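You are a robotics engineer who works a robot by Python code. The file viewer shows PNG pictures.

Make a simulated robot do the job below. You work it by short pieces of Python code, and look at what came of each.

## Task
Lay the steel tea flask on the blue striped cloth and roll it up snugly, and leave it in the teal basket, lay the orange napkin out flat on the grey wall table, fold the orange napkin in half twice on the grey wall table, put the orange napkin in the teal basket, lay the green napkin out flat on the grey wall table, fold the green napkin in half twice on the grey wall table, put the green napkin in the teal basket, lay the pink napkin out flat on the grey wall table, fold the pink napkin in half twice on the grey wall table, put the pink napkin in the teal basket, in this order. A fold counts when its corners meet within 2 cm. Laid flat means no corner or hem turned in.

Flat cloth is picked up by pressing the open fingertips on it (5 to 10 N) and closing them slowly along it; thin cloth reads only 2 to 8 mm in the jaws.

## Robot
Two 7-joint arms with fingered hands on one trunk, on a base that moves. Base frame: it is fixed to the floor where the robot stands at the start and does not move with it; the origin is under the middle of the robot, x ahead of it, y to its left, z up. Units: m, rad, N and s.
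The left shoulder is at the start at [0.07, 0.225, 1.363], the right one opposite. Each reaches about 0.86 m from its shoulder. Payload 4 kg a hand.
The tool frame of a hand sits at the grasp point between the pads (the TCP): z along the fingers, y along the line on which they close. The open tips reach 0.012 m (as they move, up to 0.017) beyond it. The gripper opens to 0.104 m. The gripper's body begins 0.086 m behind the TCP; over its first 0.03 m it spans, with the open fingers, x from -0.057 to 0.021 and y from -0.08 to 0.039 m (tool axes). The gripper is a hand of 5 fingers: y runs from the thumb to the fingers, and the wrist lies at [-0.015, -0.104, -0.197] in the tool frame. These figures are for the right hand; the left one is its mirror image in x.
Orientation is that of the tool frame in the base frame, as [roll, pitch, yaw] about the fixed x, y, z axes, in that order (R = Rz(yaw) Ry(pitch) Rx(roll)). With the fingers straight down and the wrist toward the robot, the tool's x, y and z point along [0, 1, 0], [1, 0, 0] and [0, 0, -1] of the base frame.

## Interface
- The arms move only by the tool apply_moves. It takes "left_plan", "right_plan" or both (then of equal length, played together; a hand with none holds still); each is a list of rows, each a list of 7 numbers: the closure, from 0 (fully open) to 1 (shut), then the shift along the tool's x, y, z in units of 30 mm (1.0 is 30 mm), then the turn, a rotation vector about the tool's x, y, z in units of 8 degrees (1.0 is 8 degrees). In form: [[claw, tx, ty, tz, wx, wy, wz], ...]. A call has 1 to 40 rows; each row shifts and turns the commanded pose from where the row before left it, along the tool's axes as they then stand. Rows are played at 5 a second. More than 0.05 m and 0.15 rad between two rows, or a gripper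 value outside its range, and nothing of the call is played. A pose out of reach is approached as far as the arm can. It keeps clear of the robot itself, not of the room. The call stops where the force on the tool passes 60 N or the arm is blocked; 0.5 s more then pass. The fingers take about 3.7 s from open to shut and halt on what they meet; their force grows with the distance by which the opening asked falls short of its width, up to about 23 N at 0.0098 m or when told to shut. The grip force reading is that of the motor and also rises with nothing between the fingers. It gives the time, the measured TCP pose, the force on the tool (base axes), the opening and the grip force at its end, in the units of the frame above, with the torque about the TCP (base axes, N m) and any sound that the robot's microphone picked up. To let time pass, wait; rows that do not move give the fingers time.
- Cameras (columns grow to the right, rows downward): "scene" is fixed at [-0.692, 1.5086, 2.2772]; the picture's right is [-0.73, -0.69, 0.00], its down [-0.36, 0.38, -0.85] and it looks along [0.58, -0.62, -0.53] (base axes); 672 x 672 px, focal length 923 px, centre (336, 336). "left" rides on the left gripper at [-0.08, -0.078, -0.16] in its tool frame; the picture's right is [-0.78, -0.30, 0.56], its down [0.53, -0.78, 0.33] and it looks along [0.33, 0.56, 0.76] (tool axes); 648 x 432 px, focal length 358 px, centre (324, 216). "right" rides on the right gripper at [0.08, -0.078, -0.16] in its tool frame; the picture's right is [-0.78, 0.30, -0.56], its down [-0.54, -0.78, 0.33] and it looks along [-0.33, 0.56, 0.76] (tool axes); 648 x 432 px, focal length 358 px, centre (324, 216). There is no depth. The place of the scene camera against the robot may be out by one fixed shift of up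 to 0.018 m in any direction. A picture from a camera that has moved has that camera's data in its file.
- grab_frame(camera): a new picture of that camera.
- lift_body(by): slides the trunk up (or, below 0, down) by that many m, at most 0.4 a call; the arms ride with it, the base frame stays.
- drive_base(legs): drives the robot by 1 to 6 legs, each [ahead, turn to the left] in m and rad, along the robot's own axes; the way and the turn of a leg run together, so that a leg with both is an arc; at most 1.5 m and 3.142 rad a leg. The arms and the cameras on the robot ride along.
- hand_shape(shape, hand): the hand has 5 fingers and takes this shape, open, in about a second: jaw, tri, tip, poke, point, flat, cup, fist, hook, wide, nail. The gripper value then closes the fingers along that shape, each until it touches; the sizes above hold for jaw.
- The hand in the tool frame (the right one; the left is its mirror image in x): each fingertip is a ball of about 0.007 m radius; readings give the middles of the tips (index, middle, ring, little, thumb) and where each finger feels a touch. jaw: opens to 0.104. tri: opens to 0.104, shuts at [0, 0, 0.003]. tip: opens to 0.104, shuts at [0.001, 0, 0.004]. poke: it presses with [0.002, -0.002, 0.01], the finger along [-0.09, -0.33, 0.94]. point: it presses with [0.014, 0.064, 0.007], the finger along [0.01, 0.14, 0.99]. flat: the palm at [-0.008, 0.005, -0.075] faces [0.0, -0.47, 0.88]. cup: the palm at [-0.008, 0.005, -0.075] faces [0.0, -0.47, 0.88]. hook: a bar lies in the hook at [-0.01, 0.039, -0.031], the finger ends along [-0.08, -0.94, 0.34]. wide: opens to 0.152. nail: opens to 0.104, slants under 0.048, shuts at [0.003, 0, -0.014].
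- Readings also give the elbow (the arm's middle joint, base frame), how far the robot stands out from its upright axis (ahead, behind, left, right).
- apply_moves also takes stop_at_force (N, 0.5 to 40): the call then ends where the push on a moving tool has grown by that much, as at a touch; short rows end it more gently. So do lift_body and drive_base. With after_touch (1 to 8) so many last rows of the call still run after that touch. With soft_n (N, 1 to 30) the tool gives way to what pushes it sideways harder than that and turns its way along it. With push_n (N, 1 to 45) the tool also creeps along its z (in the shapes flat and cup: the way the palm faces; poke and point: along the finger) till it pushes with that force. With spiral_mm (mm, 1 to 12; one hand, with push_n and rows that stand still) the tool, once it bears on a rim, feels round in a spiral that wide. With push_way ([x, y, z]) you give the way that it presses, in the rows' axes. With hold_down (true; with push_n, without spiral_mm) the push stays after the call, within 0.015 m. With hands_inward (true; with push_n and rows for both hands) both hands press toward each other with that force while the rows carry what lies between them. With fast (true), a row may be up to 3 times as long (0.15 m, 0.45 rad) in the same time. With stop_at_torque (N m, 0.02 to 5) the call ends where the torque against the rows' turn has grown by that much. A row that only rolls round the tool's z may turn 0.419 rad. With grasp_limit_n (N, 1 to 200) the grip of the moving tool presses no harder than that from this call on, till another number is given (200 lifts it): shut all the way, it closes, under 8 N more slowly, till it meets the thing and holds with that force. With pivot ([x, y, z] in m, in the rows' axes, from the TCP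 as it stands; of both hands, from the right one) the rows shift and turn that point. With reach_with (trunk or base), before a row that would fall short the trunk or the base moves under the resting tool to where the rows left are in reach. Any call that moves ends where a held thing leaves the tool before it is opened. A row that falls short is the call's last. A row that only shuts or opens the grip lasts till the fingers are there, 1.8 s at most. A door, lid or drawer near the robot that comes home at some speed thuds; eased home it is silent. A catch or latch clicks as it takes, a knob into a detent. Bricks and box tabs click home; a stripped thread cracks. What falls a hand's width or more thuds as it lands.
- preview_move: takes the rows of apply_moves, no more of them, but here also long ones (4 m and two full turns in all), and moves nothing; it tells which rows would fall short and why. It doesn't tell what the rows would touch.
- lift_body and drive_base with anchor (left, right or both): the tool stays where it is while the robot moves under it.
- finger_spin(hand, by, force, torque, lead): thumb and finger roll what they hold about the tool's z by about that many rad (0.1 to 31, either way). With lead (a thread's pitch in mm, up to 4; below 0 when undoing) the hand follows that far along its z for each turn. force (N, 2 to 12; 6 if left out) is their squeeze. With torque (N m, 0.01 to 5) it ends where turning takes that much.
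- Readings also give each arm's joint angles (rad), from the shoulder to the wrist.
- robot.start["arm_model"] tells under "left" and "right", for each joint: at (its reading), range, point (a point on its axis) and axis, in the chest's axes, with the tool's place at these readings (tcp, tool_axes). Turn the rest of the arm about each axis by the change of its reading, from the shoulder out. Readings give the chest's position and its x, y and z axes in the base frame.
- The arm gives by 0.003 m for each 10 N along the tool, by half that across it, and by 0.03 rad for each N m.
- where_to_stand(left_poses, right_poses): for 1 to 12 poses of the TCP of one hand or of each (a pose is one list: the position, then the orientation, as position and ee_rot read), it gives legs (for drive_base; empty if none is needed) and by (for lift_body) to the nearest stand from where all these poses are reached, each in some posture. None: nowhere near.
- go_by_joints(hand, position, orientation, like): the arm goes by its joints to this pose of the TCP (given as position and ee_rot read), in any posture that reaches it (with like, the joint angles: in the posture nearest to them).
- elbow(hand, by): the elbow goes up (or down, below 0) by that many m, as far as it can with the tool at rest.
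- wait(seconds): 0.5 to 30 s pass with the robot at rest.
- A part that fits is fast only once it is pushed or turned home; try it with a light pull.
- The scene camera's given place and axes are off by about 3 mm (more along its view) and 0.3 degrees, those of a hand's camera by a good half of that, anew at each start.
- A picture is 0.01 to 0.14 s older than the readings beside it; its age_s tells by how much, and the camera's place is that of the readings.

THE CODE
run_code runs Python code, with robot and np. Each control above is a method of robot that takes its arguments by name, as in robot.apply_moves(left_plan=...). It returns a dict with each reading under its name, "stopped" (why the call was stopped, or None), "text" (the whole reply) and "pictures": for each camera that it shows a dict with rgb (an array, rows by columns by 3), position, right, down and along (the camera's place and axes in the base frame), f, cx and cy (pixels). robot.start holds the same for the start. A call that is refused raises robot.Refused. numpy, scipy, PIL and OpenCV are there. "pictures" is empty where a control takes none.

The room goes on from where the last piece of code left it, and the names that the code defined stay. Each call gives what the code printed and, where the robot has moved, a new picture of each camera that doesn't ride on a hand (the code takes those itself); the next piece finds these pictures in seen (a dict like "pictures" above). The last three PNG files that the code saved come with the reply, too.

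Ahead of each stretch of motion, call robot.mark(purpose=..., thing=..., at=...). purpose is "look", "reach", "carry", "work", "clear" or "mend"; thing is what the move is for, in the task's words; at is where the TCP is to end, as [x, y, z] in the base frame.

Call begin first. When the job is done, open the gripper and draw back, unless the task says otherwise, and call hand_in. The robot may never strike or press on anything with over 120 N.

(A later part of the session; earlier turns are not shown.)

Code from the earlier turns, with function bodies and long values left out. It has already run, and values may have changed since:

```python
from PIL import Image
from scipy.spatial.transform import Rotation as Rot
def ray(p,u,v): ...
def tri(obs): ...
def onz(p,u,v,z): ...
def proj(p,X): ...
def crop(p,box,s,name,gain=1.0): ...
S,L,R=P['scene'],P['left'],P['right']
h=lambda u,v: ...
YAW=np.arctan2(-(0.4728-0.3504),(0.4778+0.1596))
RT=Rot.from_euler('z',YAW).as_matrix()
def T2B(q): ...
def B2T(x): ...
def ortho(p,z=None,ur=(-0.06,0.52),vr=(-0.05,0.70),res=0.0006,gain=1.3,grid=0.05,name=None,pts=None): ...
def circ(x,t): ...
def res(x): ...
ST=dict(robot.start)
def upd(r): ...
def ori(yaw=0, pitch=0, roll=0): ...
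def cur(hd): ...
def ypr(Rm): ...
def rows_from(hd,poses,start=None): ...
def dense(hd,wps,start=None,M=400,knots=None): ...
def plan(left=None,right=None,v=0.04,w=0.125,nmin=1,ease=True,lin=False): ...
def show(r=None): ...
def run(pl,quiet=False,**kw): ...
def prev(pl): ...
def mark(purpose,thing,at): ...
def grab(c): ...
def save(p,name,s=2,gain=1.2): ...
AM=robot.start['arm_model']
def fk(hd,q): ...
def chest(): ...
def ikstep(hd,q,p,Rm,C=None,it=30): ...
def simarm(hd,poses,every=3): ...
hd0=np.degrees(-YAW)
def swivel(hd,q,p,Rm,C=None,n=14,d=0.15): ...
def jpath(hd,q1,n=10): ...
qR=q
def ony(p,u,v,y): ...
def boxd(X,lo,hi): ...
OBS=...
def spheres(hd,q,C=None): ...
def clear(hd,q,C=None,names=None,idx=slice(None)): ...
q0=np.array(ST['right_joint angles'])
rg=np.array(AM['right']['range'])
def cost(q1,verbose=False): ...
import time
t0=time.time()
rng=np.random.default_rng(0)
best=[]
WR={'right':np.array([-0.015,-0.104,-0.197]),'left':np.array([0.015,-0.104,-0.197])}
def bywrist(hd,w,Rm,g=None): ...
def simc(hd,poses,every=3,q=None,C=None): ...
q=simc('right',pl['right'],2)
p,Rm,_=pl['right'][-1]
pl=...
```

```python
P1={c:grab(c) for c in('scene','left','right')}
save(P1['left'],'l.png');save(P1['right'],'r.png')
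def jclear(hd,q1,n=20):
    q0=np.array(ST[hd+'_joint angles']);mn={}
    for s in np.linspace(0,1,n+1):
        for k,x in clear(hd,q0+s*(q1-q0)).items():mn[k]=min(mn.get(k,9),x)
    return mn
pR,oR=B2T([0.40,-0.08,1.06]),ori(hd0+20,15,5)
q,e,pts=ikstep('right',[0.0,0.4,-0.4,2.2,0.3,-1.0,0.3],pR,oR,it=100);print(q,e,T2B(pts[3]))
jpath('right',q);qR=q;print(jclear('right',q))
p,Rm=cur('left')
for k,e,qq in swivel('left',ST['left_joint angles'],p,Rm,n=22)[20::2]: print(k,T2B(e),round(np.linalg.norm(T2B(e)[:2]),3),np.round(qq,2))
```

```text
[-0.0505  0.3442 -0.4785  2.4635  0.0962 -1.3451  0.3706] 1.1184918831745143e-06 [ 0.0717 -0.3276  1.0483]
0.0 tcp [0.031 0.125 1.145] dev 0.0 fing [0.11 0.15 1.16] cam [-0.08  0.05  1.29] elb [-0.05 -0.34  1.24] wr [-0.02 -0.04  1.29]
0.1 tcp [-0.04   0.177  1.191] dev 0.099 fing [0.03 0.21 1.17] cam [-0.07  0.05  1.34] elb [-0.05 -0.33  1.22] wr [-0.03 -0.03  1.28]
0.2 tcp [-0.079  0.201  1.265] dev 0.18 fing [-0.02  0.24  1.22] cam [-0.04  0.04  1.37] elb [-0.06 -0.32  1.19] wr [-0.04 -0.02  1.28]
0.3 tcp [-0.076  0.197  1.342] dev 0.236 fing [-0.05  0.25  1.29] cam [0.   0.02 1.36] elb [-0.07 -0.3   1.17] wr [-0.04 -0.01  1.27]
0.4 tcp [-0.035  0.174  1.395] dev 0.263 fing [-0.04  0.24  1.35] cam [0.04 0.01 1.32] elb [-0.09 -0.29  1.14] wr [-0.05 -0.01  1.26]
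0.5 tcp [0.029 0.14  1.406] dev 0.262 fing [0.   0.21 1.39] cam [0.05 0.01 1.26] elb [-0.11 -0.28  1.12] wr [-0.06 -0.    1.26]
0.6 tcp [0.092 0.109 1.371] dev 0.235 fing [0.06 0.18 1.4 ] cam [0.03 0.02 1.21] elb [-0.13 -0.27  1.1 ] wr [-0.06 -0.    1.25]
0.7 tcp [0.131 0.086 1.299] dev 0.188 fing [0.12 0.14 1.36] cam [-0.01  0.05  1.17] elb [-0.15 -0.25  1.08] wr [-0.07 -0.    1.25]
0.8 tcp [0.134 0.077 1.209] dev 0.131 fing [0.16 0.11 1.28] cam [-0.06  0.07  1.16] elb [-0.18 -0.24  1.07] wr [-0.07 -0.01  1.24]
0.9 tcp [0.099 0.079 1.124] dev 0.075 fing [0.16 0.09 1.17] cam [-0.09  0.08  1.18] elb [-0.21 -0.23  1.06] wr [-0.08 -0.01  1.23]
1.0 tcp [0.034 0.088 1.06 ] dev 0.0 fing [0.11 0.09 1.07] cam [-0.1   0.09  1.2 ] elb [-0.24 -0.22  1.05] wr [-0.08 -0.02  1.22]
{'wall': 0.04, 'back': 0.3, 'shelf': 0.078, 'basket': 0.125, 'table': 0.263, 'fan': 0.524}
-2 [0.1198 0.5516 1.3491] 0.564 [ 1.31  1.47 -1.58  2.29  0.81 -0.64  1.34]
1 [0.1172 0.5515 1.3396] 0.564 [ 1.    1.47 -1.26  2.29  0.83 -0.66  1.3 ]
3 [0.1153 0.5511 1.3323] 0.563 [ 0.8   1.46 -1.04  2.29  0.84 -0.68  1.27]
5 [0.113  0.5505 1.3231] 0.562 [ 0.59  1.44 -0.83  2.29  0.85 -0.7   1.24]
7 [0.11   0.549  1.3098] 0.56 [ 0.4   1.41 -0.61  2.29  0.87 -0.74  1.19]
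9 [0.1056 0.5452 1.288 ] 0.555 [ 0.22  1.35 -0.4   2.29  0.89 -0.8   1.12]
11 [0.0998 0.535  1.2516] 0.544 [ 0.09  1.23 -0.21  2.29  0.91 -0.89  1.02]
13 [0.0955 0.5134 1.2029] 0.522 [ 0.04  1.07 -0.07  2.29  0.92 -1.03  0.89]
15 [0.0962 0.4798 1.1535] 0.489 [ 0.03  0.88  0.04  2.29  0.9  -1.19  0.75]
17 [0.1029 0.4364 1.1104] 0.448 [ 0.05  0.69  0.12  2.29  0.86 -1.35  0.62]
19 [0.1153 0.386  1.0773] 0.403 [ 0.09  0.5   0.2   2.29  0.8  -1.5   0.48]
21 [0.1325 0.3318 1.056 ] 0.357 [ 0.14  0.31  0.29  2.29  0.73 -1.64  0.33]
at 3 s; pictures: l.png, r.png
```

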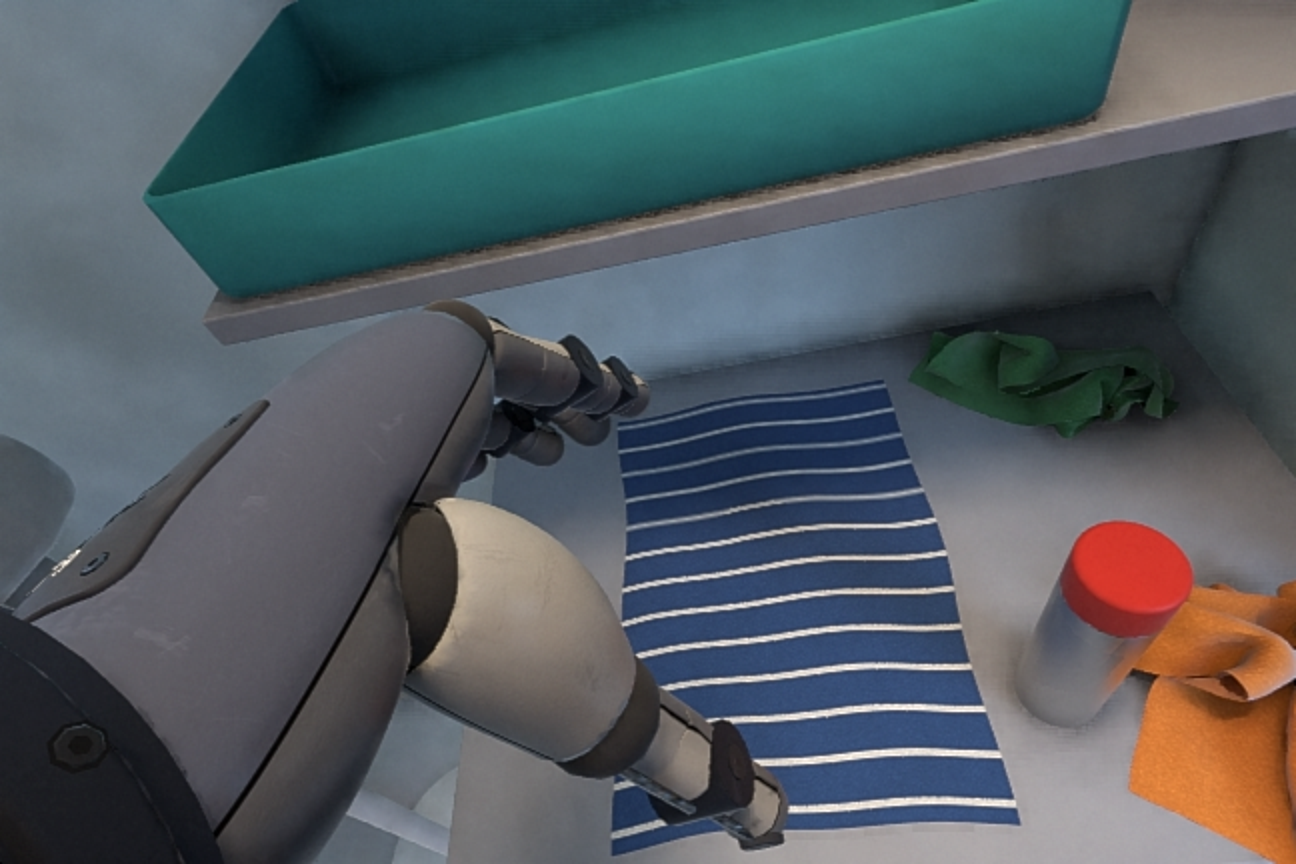

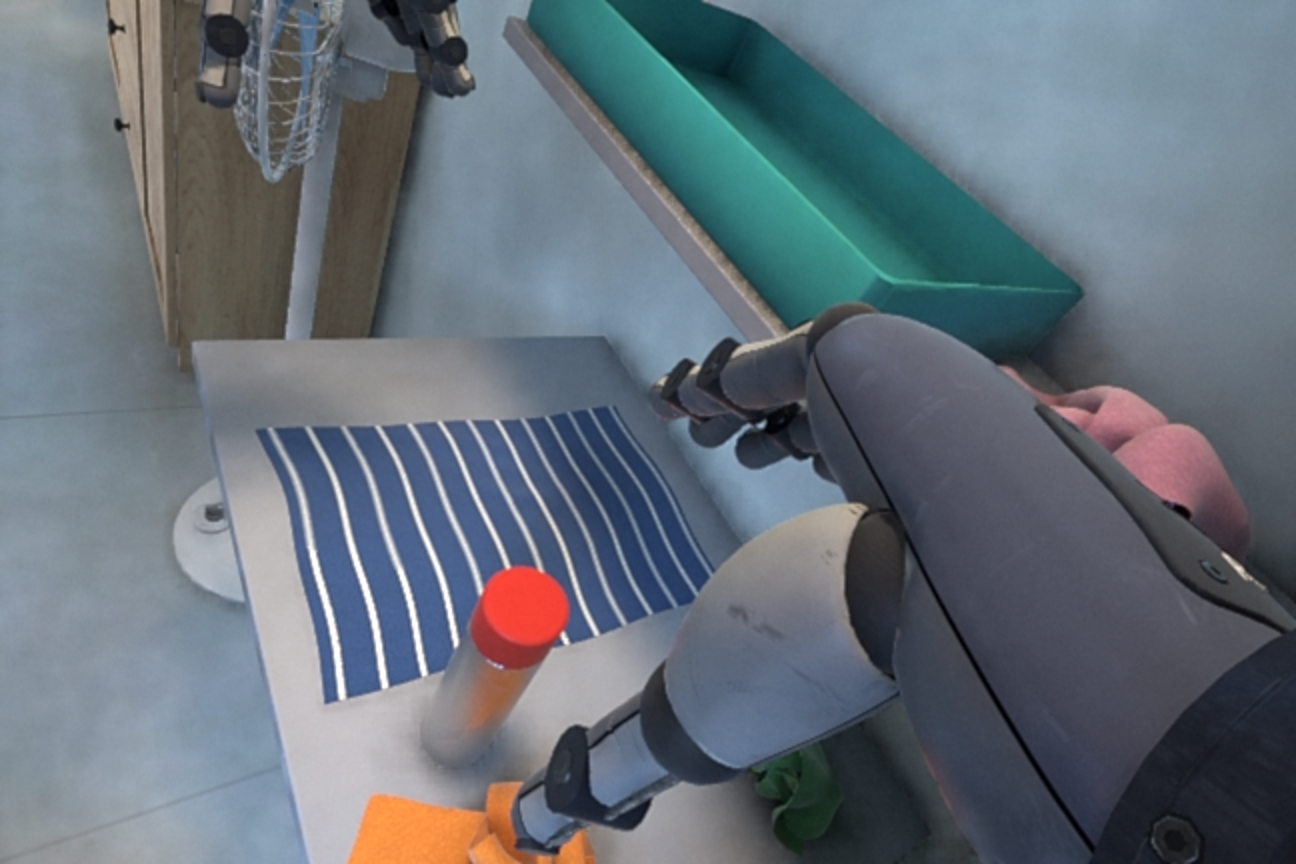

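```python
q0=np.array(ST['right_joint angles'])
out=[]
for x,y,z in[(0.42,-0.05,1.15),(0.44,-0.08,1.2),(0.44,-0.05,1.25),(0.42,-0.08,1.1),(0.46,-0.1,1.15),(0.42,-0.02,1.2)]:
  for yw in(10,25,40):
    for pt in(30,45,60):
      for rl in(0,15,30):
        p=B2T([x,y,z]);Rm=ori(hd0+yw,pt,rl)
        q,e,pts=ikstep('right',[0.0,0.4,-0.4,2.2,0.0,-0.8,0.3],p,Rm,it=60)
        if e>1e-3 or q[3]>2.48 or q[5]>-0.35:continue
        a=spheres('right',q0)[2];b=spheres('right',q)[2];dev=0
        for s in np.linspace(0.1,0.9,9):
            X=spheres('right',q0+s*(q-q0))[2];tt=np.clip((X-a)@(b-a)/((b-a)@(b-a)),0,1);dev=max(dev,np.linalg.norm(X-a-tt*(b-a)))
        out.append((dev,(x,y,z,yw,pt,rl),np.round(q,2),np.linalg.norm(T2B(pts[3])[:2])))
out.sort(key=lambda a:a[0])
for o in out[:12]:print(o)
# flask and shelf measures from the new views
L1,R1=P1['left'],P1['right']
print('flask top',[B2T(a) if i==0 else a for i,a in enumerate(tri([(L1,*h(1134,566)),(R1,*h(527,603)),(R,*h(204,349)),(S,*h(785,777))]))])
print('shelf near-left top',B2T(tri([(L1,*h(203,321)),(R1,*h(510,16)),(L,*h(641,591))])[0]),'bottom',B2T(tri([(L1,*h(223,345)),(R1,*h(502,36))])[0]))
print('cloth nr',B2T(tri([(L1,*h(1021,825)),(R1,*h(325,704)),(L,*h(1281,764)),(R,*h(57,453))])[0]),'nl',B2T(tri([(L1,*h(610,856)),(R1,*h(257,429)),(L,*h(965,808))])[0]),'fl',B2T(tri([(L1,*h(617,424)),(R1,*h(615,405)),(R,*h(180,47))])[0]))
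```

```text
(np.float64(0.17647673197359326), (0.42, -0.08, 1.1, 40, 45, 0), array([-0.18,  0.73, -0.42,  2.37,  0.32, -0.38,  0.24]), np.float64(0.440002118948401))
(np.float64(0.18275068287649496), (0.42, -0.02, 1.2, 40, 60, 0), array([-0.08,  0.49, -0.5 ,  2.47,  0.14, -0.43,  0.26]), np.float64(0.37708426732584926))
(np.float64(0.18741984823957963), (0.42, -0.02, 1.2, 40, 60, 15), array([-0.13,  0.42, -0.44,  2.46,  0.25, -0.44,  0.37]), np.float64(0.3539624109307909))
(np.float64(0.19259500504853905), (0.42, -0.02, 1.2, 40, 60, 30), array([-0.18,  0.34, -0.39,  2.45,  0.35, -0.46,  0.47]), np.float64(0.32907588166586876))
(np.float64(0.19817780689730946), (0.46, -0.1, 1.15, 40, 45, 30), array([-0.02,  0.77, -0.29,  2.27,  0.97, -0.43,  0.33]), np.float64(0.45853927994803884))
(np.float64(0.20038189357901703), (0.46, -0.1, 1.15, 40, 45, 15), array([-0.  ,  0.79, -0.32,  2.32,  0.75, -0.46,  0.3 ]), np.float64(0.4629575326714205))
(np.float64(0.2009279275199297), (0.42, -0.08, 1.1, 40, 30, 30), array([-0.01,  0.75, -0.34,  2.28,  1.02, -0.68,  0.27]), np.float64(0.4531915742551883))
(np.float64(0.20273183127368635), (0.42, -0.08, 1.1, 25, 45, 30), array([-0.36,  0.42, -0.28,  2.38,  0.28, -0.44,  0.54]), np.float64(0.3540541742822887))
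(np.float64(0.20276449716225517), (0.46, -0.1, 1.15, 40, 45, 0), array([ 0.02,  0.79, -0.37,  2.37,  0.54, -0.49,  0.24]), np.float64(0.4645398986475399))
(np.float64(0.2073303698842195), (0.42, -0.08, 1.1, 25, 45, 15), array([-0.34,  0.42, -0.33,  2.41,  0.09, -0.5 ,  0.44]), np.float64(0.35283010066056203))
(np.float64(0.20992699131204104), (0.42, -0.08, 1.1, 25, 45, 0), array([-0.32,  0.42, -0.4 ,  2.44, -0.11, -0.55,  0.33]), np.float64(0.3516692692344704))
(np.float64(0.21188652268511285), (0.42, -0.08, 1.1, 40, 30, 15), array([ 0.01,  0.73, -0.39,  2.37,  0.73, -0.76,  0.28]), np.float64(0.4490094837703448))
flask top [array([0.1093, 0.2218, 0.9438]), array([0.0031, 0.0025, 0.0025, 0.0043])]
shelf near-left top [0.2304 0.6604 1.105 ] bottom [0.222  0.6547 1.0919]
cloth nr [0.0321 0.2722 0.7602] nl [0.0341 0.5352 0.759 ] fl [0.4128 0.5264 0.7625]
at 3 s; pictures: none, as the robot has not moved
```

```python
def gbj(hd,p,Rm,like):
    r=upd(robot.go_by_joints(hand=hd,position=[float(x) for x in T2B(p)],orientation=[float(x) for x in Rot.from_matrix(RT@Rm).as_euler('xyz')],like=[float(x) for x in like]));show();return r
p=B2T([0.42,-0.02,1.2]);Rm=ori(hd0+40,60,3)
q,e,pts=ikstep('right',[-0.08,0.49,-0.5,2.47,0.14,-0.43,0.26],p,Rm,it=60)
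print(jclear('right',q))
mark('reach','blue striped cloth',p)
try:
    r=gbj('right',p,Rm,q)
except robot.Refused as ex: print('refused',ex)
```

```text
{'wall': 0.061, 'back': 0.35, 'shelf': 0.114, 'basket': 0.144, 'table': 0.345, 'fan': 0.53}
left p [0.039  0.4249 1.1296] ypr [ 10.7   7.8 -24.8] w 0.1037 gf 0.0 F [-0.1 -0.2 -1. ] elb [-0.367  0.654  1.346] q [1.098, 1.491, -1.367, 2.311, 0.801, -0.649, 1.328]
right p [0.0419 0.1511 1.1999] ypr [50.9 60.   3.1] w 0.1037 gf 0.1 F [ 0.6 -2.6  2.8] elb [-0.089 -0.344  1.197] q [0.632, 0.942, -1.319, 2.485, -0.843, -0.744, 1.642]
stopped None clock 8.4 chest [-0.3672  0.0927  1.3636]
at 8 s; pictures: scene
```

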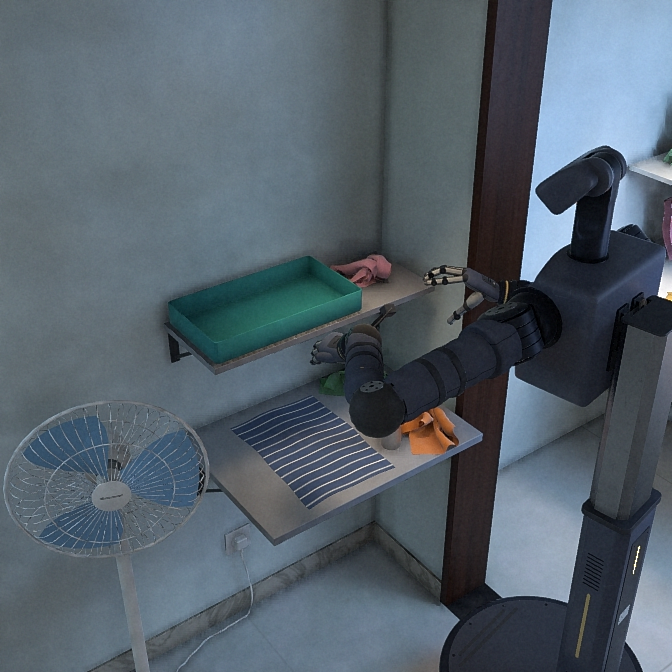

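```python
r=upd(robot.elbow(hand='right',by=-0.14));show()
r=upd(robot.elbow(hand='left',by=-0.24));show()
print(r['text'][-400:])
for hd in('left','right'):
    c,rr,_,_=spheres(hd,ST[hd+'_joint angles']);cb=T2B(c)
    for an in(0,10,20,30,40,60,80):
        cc=B2T(Rot.from_euler('z',an,degrees=True).apply(cb))
        print(hd,an,{k:round(float((boxd(cc,*OBS[k])-rr).min()),3) for k in('wall','shelf','fan')})
```

```text
left p [0.0388 0.4251 1.1298] ypr [ 10.7   7.8 -24.9] w 0.1037 gf 0.1 F [-0.2  0.5 -0.9] elb [-0.367  0.654  1.345] q [1.1, 1.489, -1.365, 2.311, 0.803, -0.653, 1.328]
right p [0.0408 0.1516 1.2005] ypr [51.  59.9  3. ] w 0.1037 gf 0.2 F [ 1.4 -1.7  1.8] elb [-0.251 -0.259  1.064] q [-0.11, 0.471, -0.487, 2.489, 0.164, -0.426, 0.269]
stopped None clock 10.4 chest [-0.3678  0.0935  1.3633]
left p [0.0399 0.4238 1.1295] ypr [ 10.5   7.8 -24.9] w 0.1037 gf 0.0 F [-0.1 -0.2 -0.7] elb [-0.361  0.537  1.111] q [0.028, 0.688, 0.14, 2.309, 0.864, -1.344, 0.618]
right p [0.0418 0.1506 1.2005] ypr [50.9 60.   3. ] w 0.1037 gf 0.0 F [ 0.2 -1.   2.4] elb [-0.253 -0.258  1.064] q [-0.115, 0.466, -0.483, 2.487, 0.175, -0.424, 0.253]
stopped None clock 13.2 chest [-0.3669  0.0922  1.3643]
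25, 0.0574, -0.019], [0.0, -0.0594, 0.002]]
right_joint angles: [-0.115, 0.466, -0.483, 2.487, 0.175, -0.424, 0.253]
right_elbow: [0.053, -0.365, 1.064]
trunk travel left (down, up): [-0.858, 0.082]
robot x, y, heading: [0.0024, 0.0002, -0.003]
stands out: [0.54, 0.27, 0.51, 0.44]
chest position: [0.0075, 0.0001, 1.3643]
chest axes: [[1.0, 0.0001, -0.0055], [-0.0001, 1.0, 0.0], [0.0055, 0.0, 1.0]]
left 0 {'wall': 0.429, 'shelf': 0.116, 'fan': 0.261}
left 10 {'wall': 0.497, 'shelf': 0.183, 'fan': 0.197}
left 20 {'wall': 0.561, 'shelf': 0.262, 'fan': 0.173}
left 30 {'wall': 0.621, 'shelf': 0.35, 'fan': 0.208}
left 40 {'wall': 0.676, 'shelf': 0.446, 'fan': 0.272}
left 60 {'wall': 0.764, 'shelf': 0.648, 'fan': 0.46}
left 80 {'wall': 0.775, 'shelf': 0.831, 'fan': 0.662}
right 0 {'wall': 0.107, 'shelf': 0.185, 'fan': 0.589}
right 10 {'wall': 0.133, 'shelf': 0.196, 'fan': 0.515}
right 20 {'wall': 0.14, 'shelf': 0.217, 'fan': 0.447}
right 30 {'wall': 0.136, 'shelf': 0.247, 'fan': 0.39}
right 40 {'wall': 0.102, 'shelf': 0.235, 'fan': 0.351}
right 60 {'wall': 0.068, 'shelf': 0.177, 'fan': 0.326}
right 80 {'wall': 0.155, 'shelf': 0.175, 'fan': 0.404}
at 13 s; pictures: scene
```

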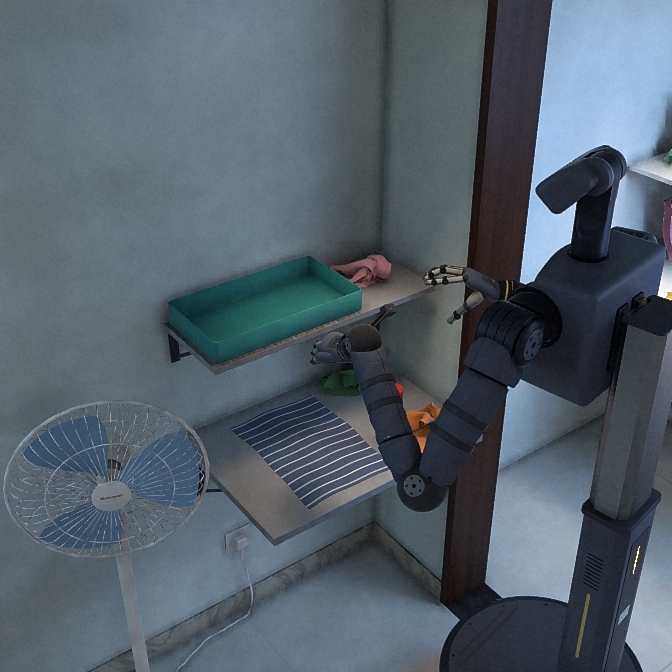

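```python
fx=s.x.copy() if hasattr(s,'x') else np.array([0.6564,0.7671,1.0107,2.6309,0.0425,0.2042])
fn=np.array([np.cos(fx[3]),np.sin(fx[3]),0]);FAN=[]
for rr_,dn in[(0.204,0),(0.19,0.03),(0.15,0.05),(0.08,0.065),(0.19,-0.03),(0.15,-0.05)]:
    x_=fx.copy();x_[5]=rr_;x_[:3]=fx[:3]+dn*fn;FAN.append(B2T(circ(x_,np.linspace(0,2*np.pi,60))))
FAN=np.concatenate(FAN)
def fand(c,r): return float((np.linalg.norm(c[:,None]-FAN[None],axis=2).min(1)-r).min())
def base():
    x,y,a=ST['robot x, y, heading'];b=B2T([x,y,0]);return b[0],b[1],a-YAW
bu,bv,ba=base();tu,tv=-0.42,0.33
d=np.hypot(tu-bu,tv-bv);an=np.arctan2(tv-bv,tu-bu)
c,rr,_,_=spheres('left',ST['left_joint angles'])
loc=Rot.from_euler('z',-ba).apply(c-[bu,bv,0])
cl=[fand(Rot.from_euler('z',a).apply(loc)+[tu,tv,0],rr) for a in np.linspace(0,an,20)]
print(np.round(cl,3),d,np.degrees(an))
if min(cl)>0.05:
    mark('reach','steel tea flask',[0.03,0.58,1.13])
    r=upd(robot.drive_base(legs=[[0,float(an-ba)],[float(d),0],[0,float(-an)]]));show();print(base(),r['text'][-300:])
```

```text
[0.15  0.112 0.081 0.075 0.091 0.115 0.155 0.197 0.244 0.295 0.348 0.401
 0.454 0.507 0.559 0.61  0.659 0.707 0.746 0.783] 0.24349451702349875 101.39517327981525
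left p [0.0357 0.5907 1.1297] ypr [  1.4   8.1 -25. ] w 0.1037 gf 0.0 F [ 1.  -0.5 -0.9] elb [-0.336  0.768  1.111] q [0.042, 0.688, 0.126, 2.293, 0.857, -1.34, 0.623]
right p [-0.0072  0.3201  1.1996] ypr [41.6 60.   3. ] w 0.1037 gf 0.1 F [ 1.8 -1.8  1.5] elb [-0.359 -0.035  1.065] q [-0.099, 0.469, -0.483, 2.47, 0.185, -0.422, 0.258]
stopped None clock 23.1 chest [-0.4262  0.3299  1.3633]
(np.float64(-0.4268436790530908), np.float64(0.326563429753581), np.float64(0.024720603280897202)) 
right_elbow: [-0.009, -0.126, 1.065]
trunk travel left (down, up): [-0.858, 0.082]
robot x, y, heading: [-0.0072, 0.2416, -0.165]
stands out: [0.54, 0.27, 0.51, 0.44]
chest position: [-0.0059, 0.2447, 1.3633]
chest axes: [[0.9864, -0.1645, 0.0002], [0.1645, 0.9864, -0.0003], [-0.0001, 0.0003, 1.0]]
at 23 s; pictures: scene
```

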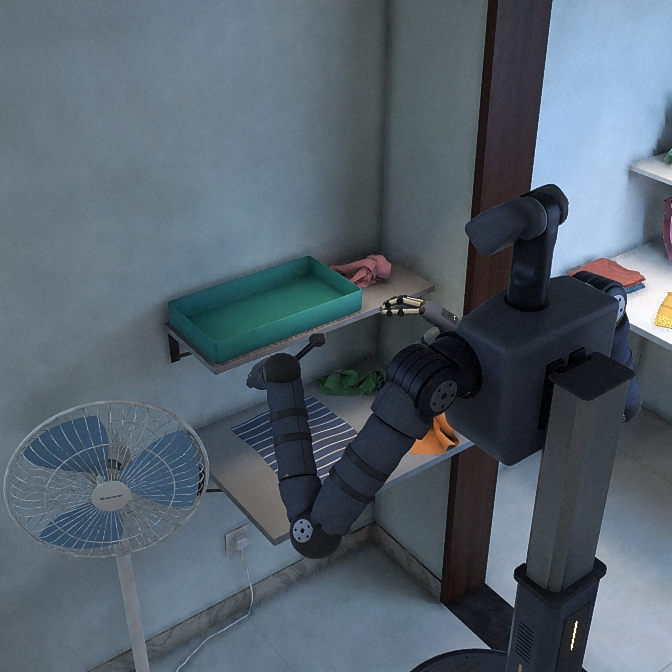

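```python
mark('reach','steel tea flask',[0.035,0.59,0.98])
r=upd(robot.lift_body(by=-0.15));show()
P2={c:grab(c) for c in('scene','left','right')}
save(P2['left'],'l.png');save(P2['right'],'r.png')
ortho(P2['left'],z=0.761,name='oL.png')
```

```text
left p [0.0357 0.5908 0.9808] ypr [  1.4   8.1 -25. ] w 0.1037 gf 0.1 F [-0.1  0.3 -0.5] elb [-0.336  0.768  0.961] q [0.044, 0.688, 0.126, 2.293, 0.857, -1.342, 0.625]
right p [-0.007   0.3199  1.0507] ypr [41.5 60.1  3. ] w 0.1037 gf 0.1 F [-0.2 -1.9  2.3] elb [-0.358 -0.035  0.915] q [-0.099, 0.469, -0.482, 2.47, 0.187, -0.422, 0.258]
stopped None clock 25.6 chest [-0.4262  0.3295  1.2138]
at 26 s; pictures: scene, l.png, r.png, oL.png
```

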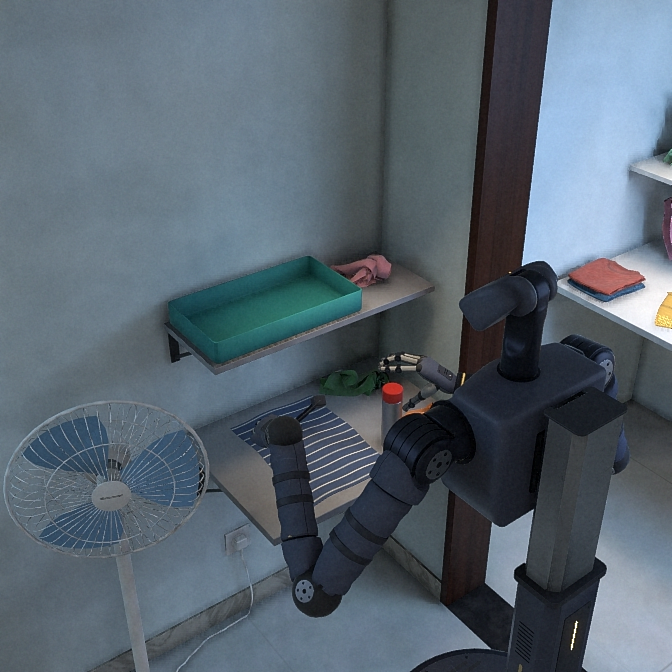

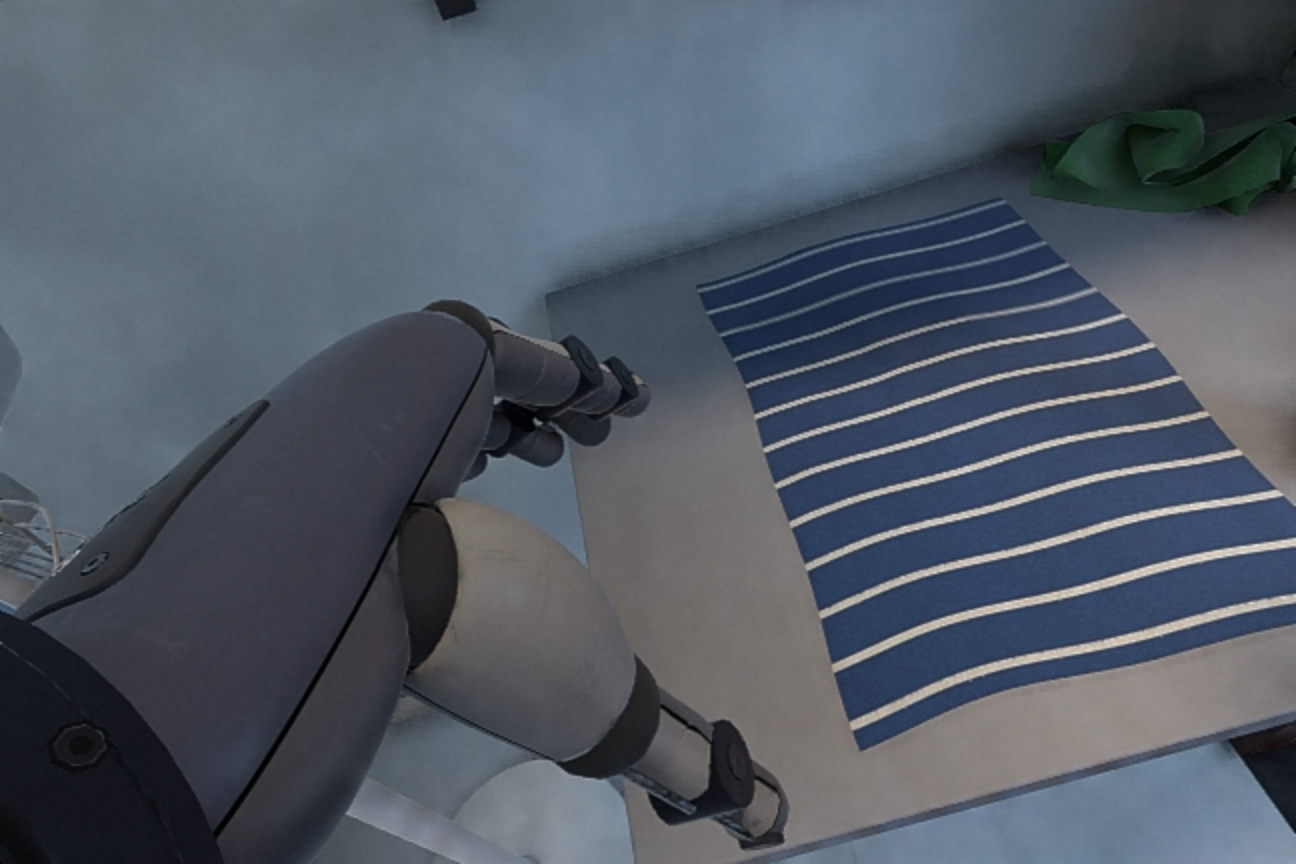

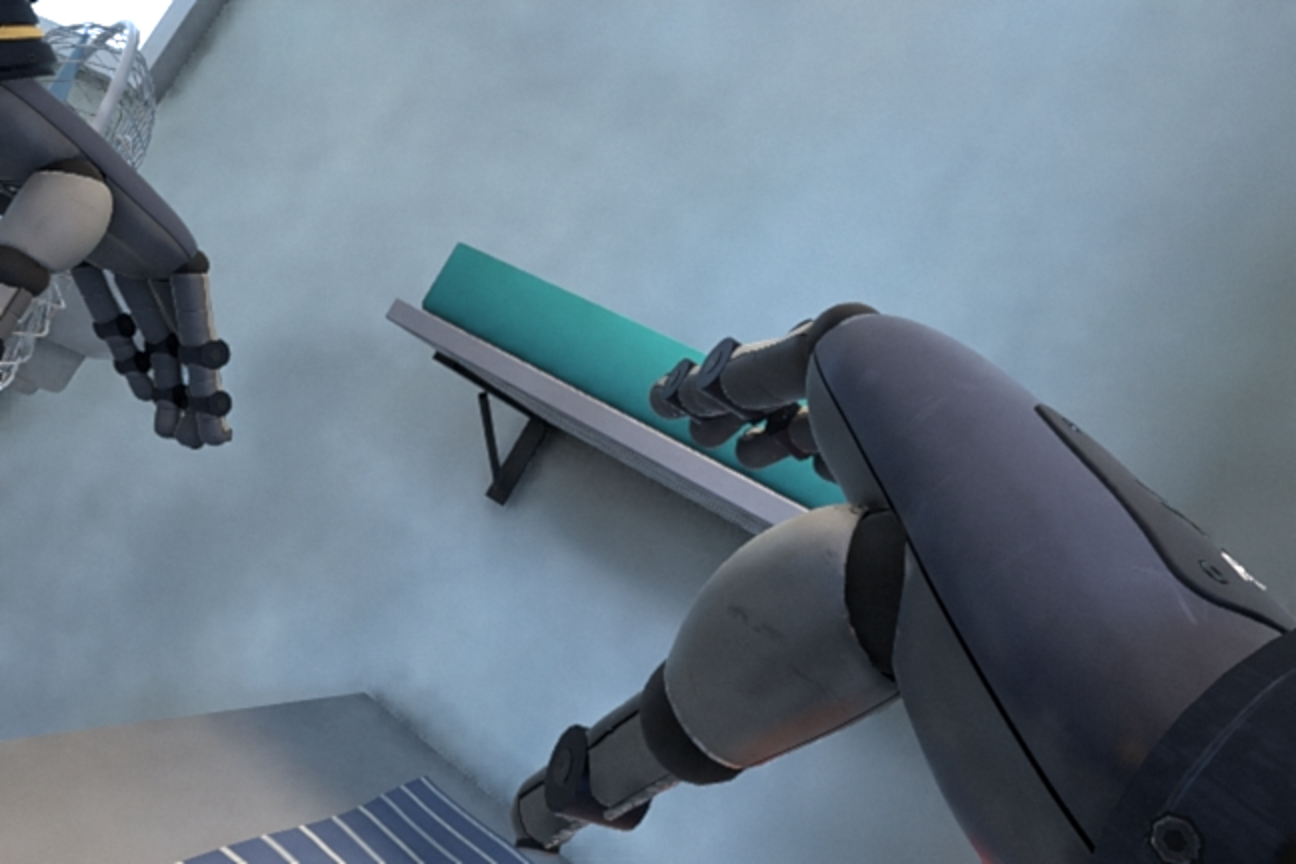

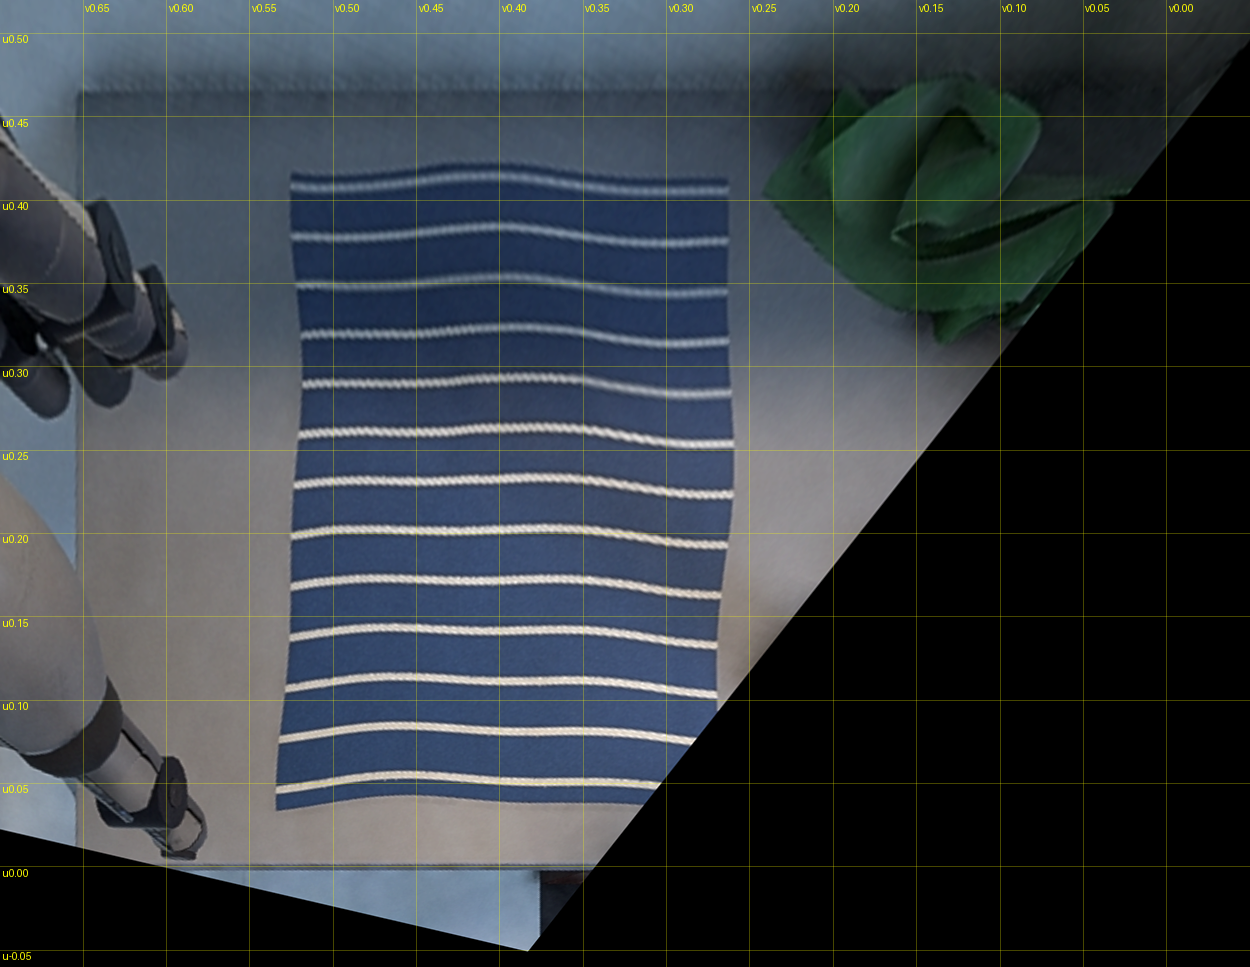

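```python
ZT=0.760
a=ortho(P1['left'],z=0.941,ur=(0.05,0.17),vr=(0.16,0.28),res=0.0003,grid=0.02);b=ortho(P1['right'],z=0.941,ur=(0.05,0.17),vr=(0.16,0.28),res=0.0003,grid=0.02);c=ortho(R,z=0.941,ur=(0.05,0.17),vr=(0.16,0.28),res=0.0003,grid=0.02)
def cat(ims,name,cols=None):
    cols=cols or len(ims);w=max(i.width for i in ims);hh=max(i.height for i in ims);rows=(len(ims)+cols-1)//cols
    o=Image.new('RGB',(w*cols,hh*rows))
    for k,i in enumerate(ims):o.paste(i,(w*(k%cols),hh*(k//cols)))
    o.save(name)
cat([a,b,c],'cap.png')
OBS.update({'shelf':([0.22,0,1.087],[0.46,0.66,1.11]),'basket':([0.228,0.228,1.11],[0.46,0.645,1.172]),'table':([0,0,0.735],[0.46,0.655,0.76])})
cp,cR=chest();C2=(cp+[0.10,0.0025,0],cR)
sl=(cur('left')[0]+[0.10,0.0025,0],cur('left')[1]);sr=(cur('right')[0]+[0.10,0.0025,0],cur('right')[1])
sv=dict(ST)
ST['left_position']=T2B(sl[0]);ST['right_position']=T2B(sr[0])
pl=plan(left=[([0.11,0.44,0.91],ori(0,12,-65)),([0.092,0.30,0.857],ori(0,12,-90)),([0.1095,0.2185,0.855],ori(0,12,-90))],right=[([0.09,0.22,1.05],ori(40,38,0)),([0.09,0.14,1.04],ori(38,20,0)),([0.09,0.12,1.03],ori(35,12,0))])
q=simc('left',pl['left'],C=C2);simc('right',pl['right'],C=C2)
ST.update(sv)
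```

```text
0 tcp [0.134 0.583 0.975] elb [-0.245  0.761  0.953] [ 0.03  0.65  0.12  2.27  0.86 -1.3   0.62] 0.0 {'shelf': 0.05, 'basket': 0.073, 'fan': 0.046}
3 tcp [0.121 0.509 0.94 ] elb [-0.297  0.692  0.912] [-0.15  0.41  0.09  2.24  0.91 -1.04  0.59] 0.0 {'fan': 0.079}
6 tcp [0.106 0.418 0.9  ] elb [-0.341  0.619  0.896] [-0.29  0.19 -0.06  2.09  1.07 -0.71  0.39] 0.0001 {}
9 tcp [0.092 0.312 0.858] elb [-0.35   0.556  0.893] [-0.31  0.02 -0.26  1.79  1.6  -0.48 -0.14] 0.0 {'table': 0.043}
12 tcp [0.11  0.218 0.855] elb [-0.322  0.491  0.894] [-0.23 -0.18 -0.36  1.61  1.59 -0.41 -0.28] 0.0 {'table': 0.035}
left min clear {'wall': 0.229, 'back': 0.258, 'shelf': 0.05, 'basket': 0.073, 'table': 0.035, 'fan': 0.046}
0 tcp [0.093 0.315 1.051] elb [-0.254 -0.041  0.918] [-0.07  0.5  -0.47  2.47  0.22 -0.47  0.28] 0.0 {'shelf': 0.073}
3 tcp [0.091 0.264 1.05 ] elb [-0.232 -0.104  0.961] [ 0.    0.72 -0.34  2.51  0.42 -0.69  0.36] 0.0293 {'shelf': 0.052, 'basket': 0.065}
6 tcp [0.09  0.206 1.049] elb [-0.22  -0.168  1.036] [ 0.06  1.01 -0.19  2.51  0.72 -0.79  0.43] 0.0357 {'shelf': 0.041, 'basket': 0.071}
9 tcp [0.09  0.144 1.041] elb [-0.226 -0.208  1.124] [ 0.04  1.3  -0.06  2.5   1.06 -0.81  0.39] 0.0 {'shelf': 0.054}
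12 tcp [0.09 0.12 1.03] elb [-0.21  -0.209  1.132] [ 0.23  1.31 -0.18  2.46  1.15 -1.    0.4 ] 0.0 {'wall': 0.069, 'shelf': 0.056}
right min clear {'wall': 0.069, 'back': 0.284, 'shelf': 0.041, 'basket': 0.061, 'table': 0.218, 'fan': 0.424}
at 26 s; pictures: cap.png
```

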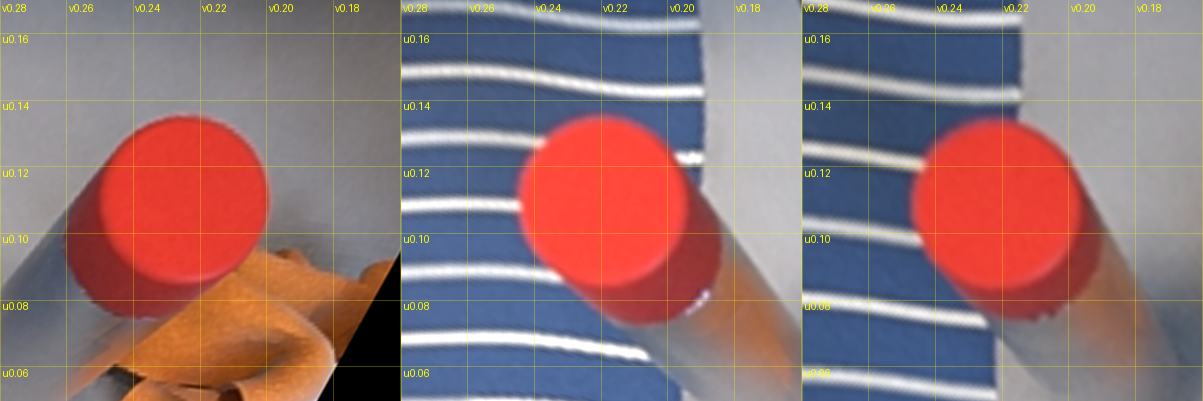

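```python
pl=plan(left=[([0.075,0.44,0.91],ori(0,12,-65)),([0.093,0.30,0.857],ori(0,12,-90)),([0.1105,0.2195,0.854],ori(0,12,-90),0.1)],right=[([0.04,0.24,1.05],ori(40,38,0)),([0.06,0.17,1.04],ori(38,22,0)),([0.06,0.15,1.03],ori(35,14,0))])
q=simc('left',pl['left']);simc('right',pl['right'])
if prev(pl):
    mark('reach','steel tea flask',pl['left'][-1][0])
    run(pl)
    save(grab('left'),'l.png');save(grab('right'),'r.png')
```

```text
0 tcp [0.04  0.581 0.975] elb [-0.34   0.758  0.954] [ 0.05  0.65  0.1   2.25  0.86 -1.3   0.62] 0.0 {}
3 tcp [0.061 0.509 0.94 ] elb [-0.356  0.69   0.912] [-0.02  0.42  0.04  2.12  0.91 -1.04  0.58] 0.0 {}
6 tcp [0.078 0.419 0.9  ] elb [-0.368  0.615  0.888] [-0.06  0.19 -0.08  1.9   1.07 -0.74  0.41] 0.0001 {}
9 tcp [0.091 0.313 0.859] elb [-0.356  0.539  0.883] [-0.03 -0.04 -0.2   1.54  1.55 -0.54 -0.07] 0.0002 {'table': 0.043}
12 tcp [0.11  0.22  0.854] elb [-0.327  0.474  0.896] [ 0.06 -0.24 -0.24  1.32  1.6  -0.47 -0.27] 0.0 {'table': 0.034}
left min clear {'wall': 0.23, 'back': 0.282, 'shelf': 0.125, 'basket': 0.143, 'table': 0.034, 'fan': 0.087}
0 tcp [-0.002  0.314  1.051] elb [-0.349 -0.041  0.917] [-0.05  0.49 -0.47  2.46  0.22 -0.48  0.28] 0.0 {}
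3 tcp [0.023 0.276 1.05 ] elb [-0.296 -0.087  0.952] [ 0.14  0.66 -0.42  2.46  0.43 -0.72  0.34] 0.0 {}
6 tcp [0.044 0.228 1.049] elb [-0.261 -0.132  1.005] [ 0.32  0.84 -0.39  2.41  0.71 -0.88  0.35] 0.0 {}
9 tcp [0.06  0.175 1.041] elb [-0.249 -0.161  1.051] [ 0.46  0.98 -0.38  2.31  0.97 -1.    0.29] 0.0 {}
12 tcp [0.06 0.15 1.03] elb [-0.235 -0.162  1.064] [ 0.56  0.99 -0.43  2.26  1.03 -1.18  0.32] 0.0002 {}
right min clear {'wall': 0.112, 'back': 0.323, 'shelf': 0.084, 'basket': 0.108, 'table': 0.229, 'fan': 0.425}
13 rows: ['every row is in reach']
left p [0.1123 0.2193 0.8528] ypr [ 11.6   0.3 -89.7] w 0.0937 gf 0.1 F [-0.7 -0.1 -1.5] elb [-0.305  0.529  0.889] q [0.119, -0.059, -0.489, 1.342, 1.922, -0.269, -0.363]
right p [0.0615 0.1498 1.0293] ypr [34.9 14.  -0.2] w 0.1037 gf 0.1 F [-1.1 -1.9  3.4] elb [-0.233 -0.163  1.063] q [0.539, 0.997, -0.412, 2.285, 1.025, -1.182, 0.323]
stopped None clock 29.2 chest [-0.4258  0.3294  1.2131]
 err left [ 0.0018 -0.0002 -0.0012] 0.3
 err right [ 0.0015 -0.0002 -0.0007] 0.2
at 29 s; pictures: scene, l.png, r.png
```

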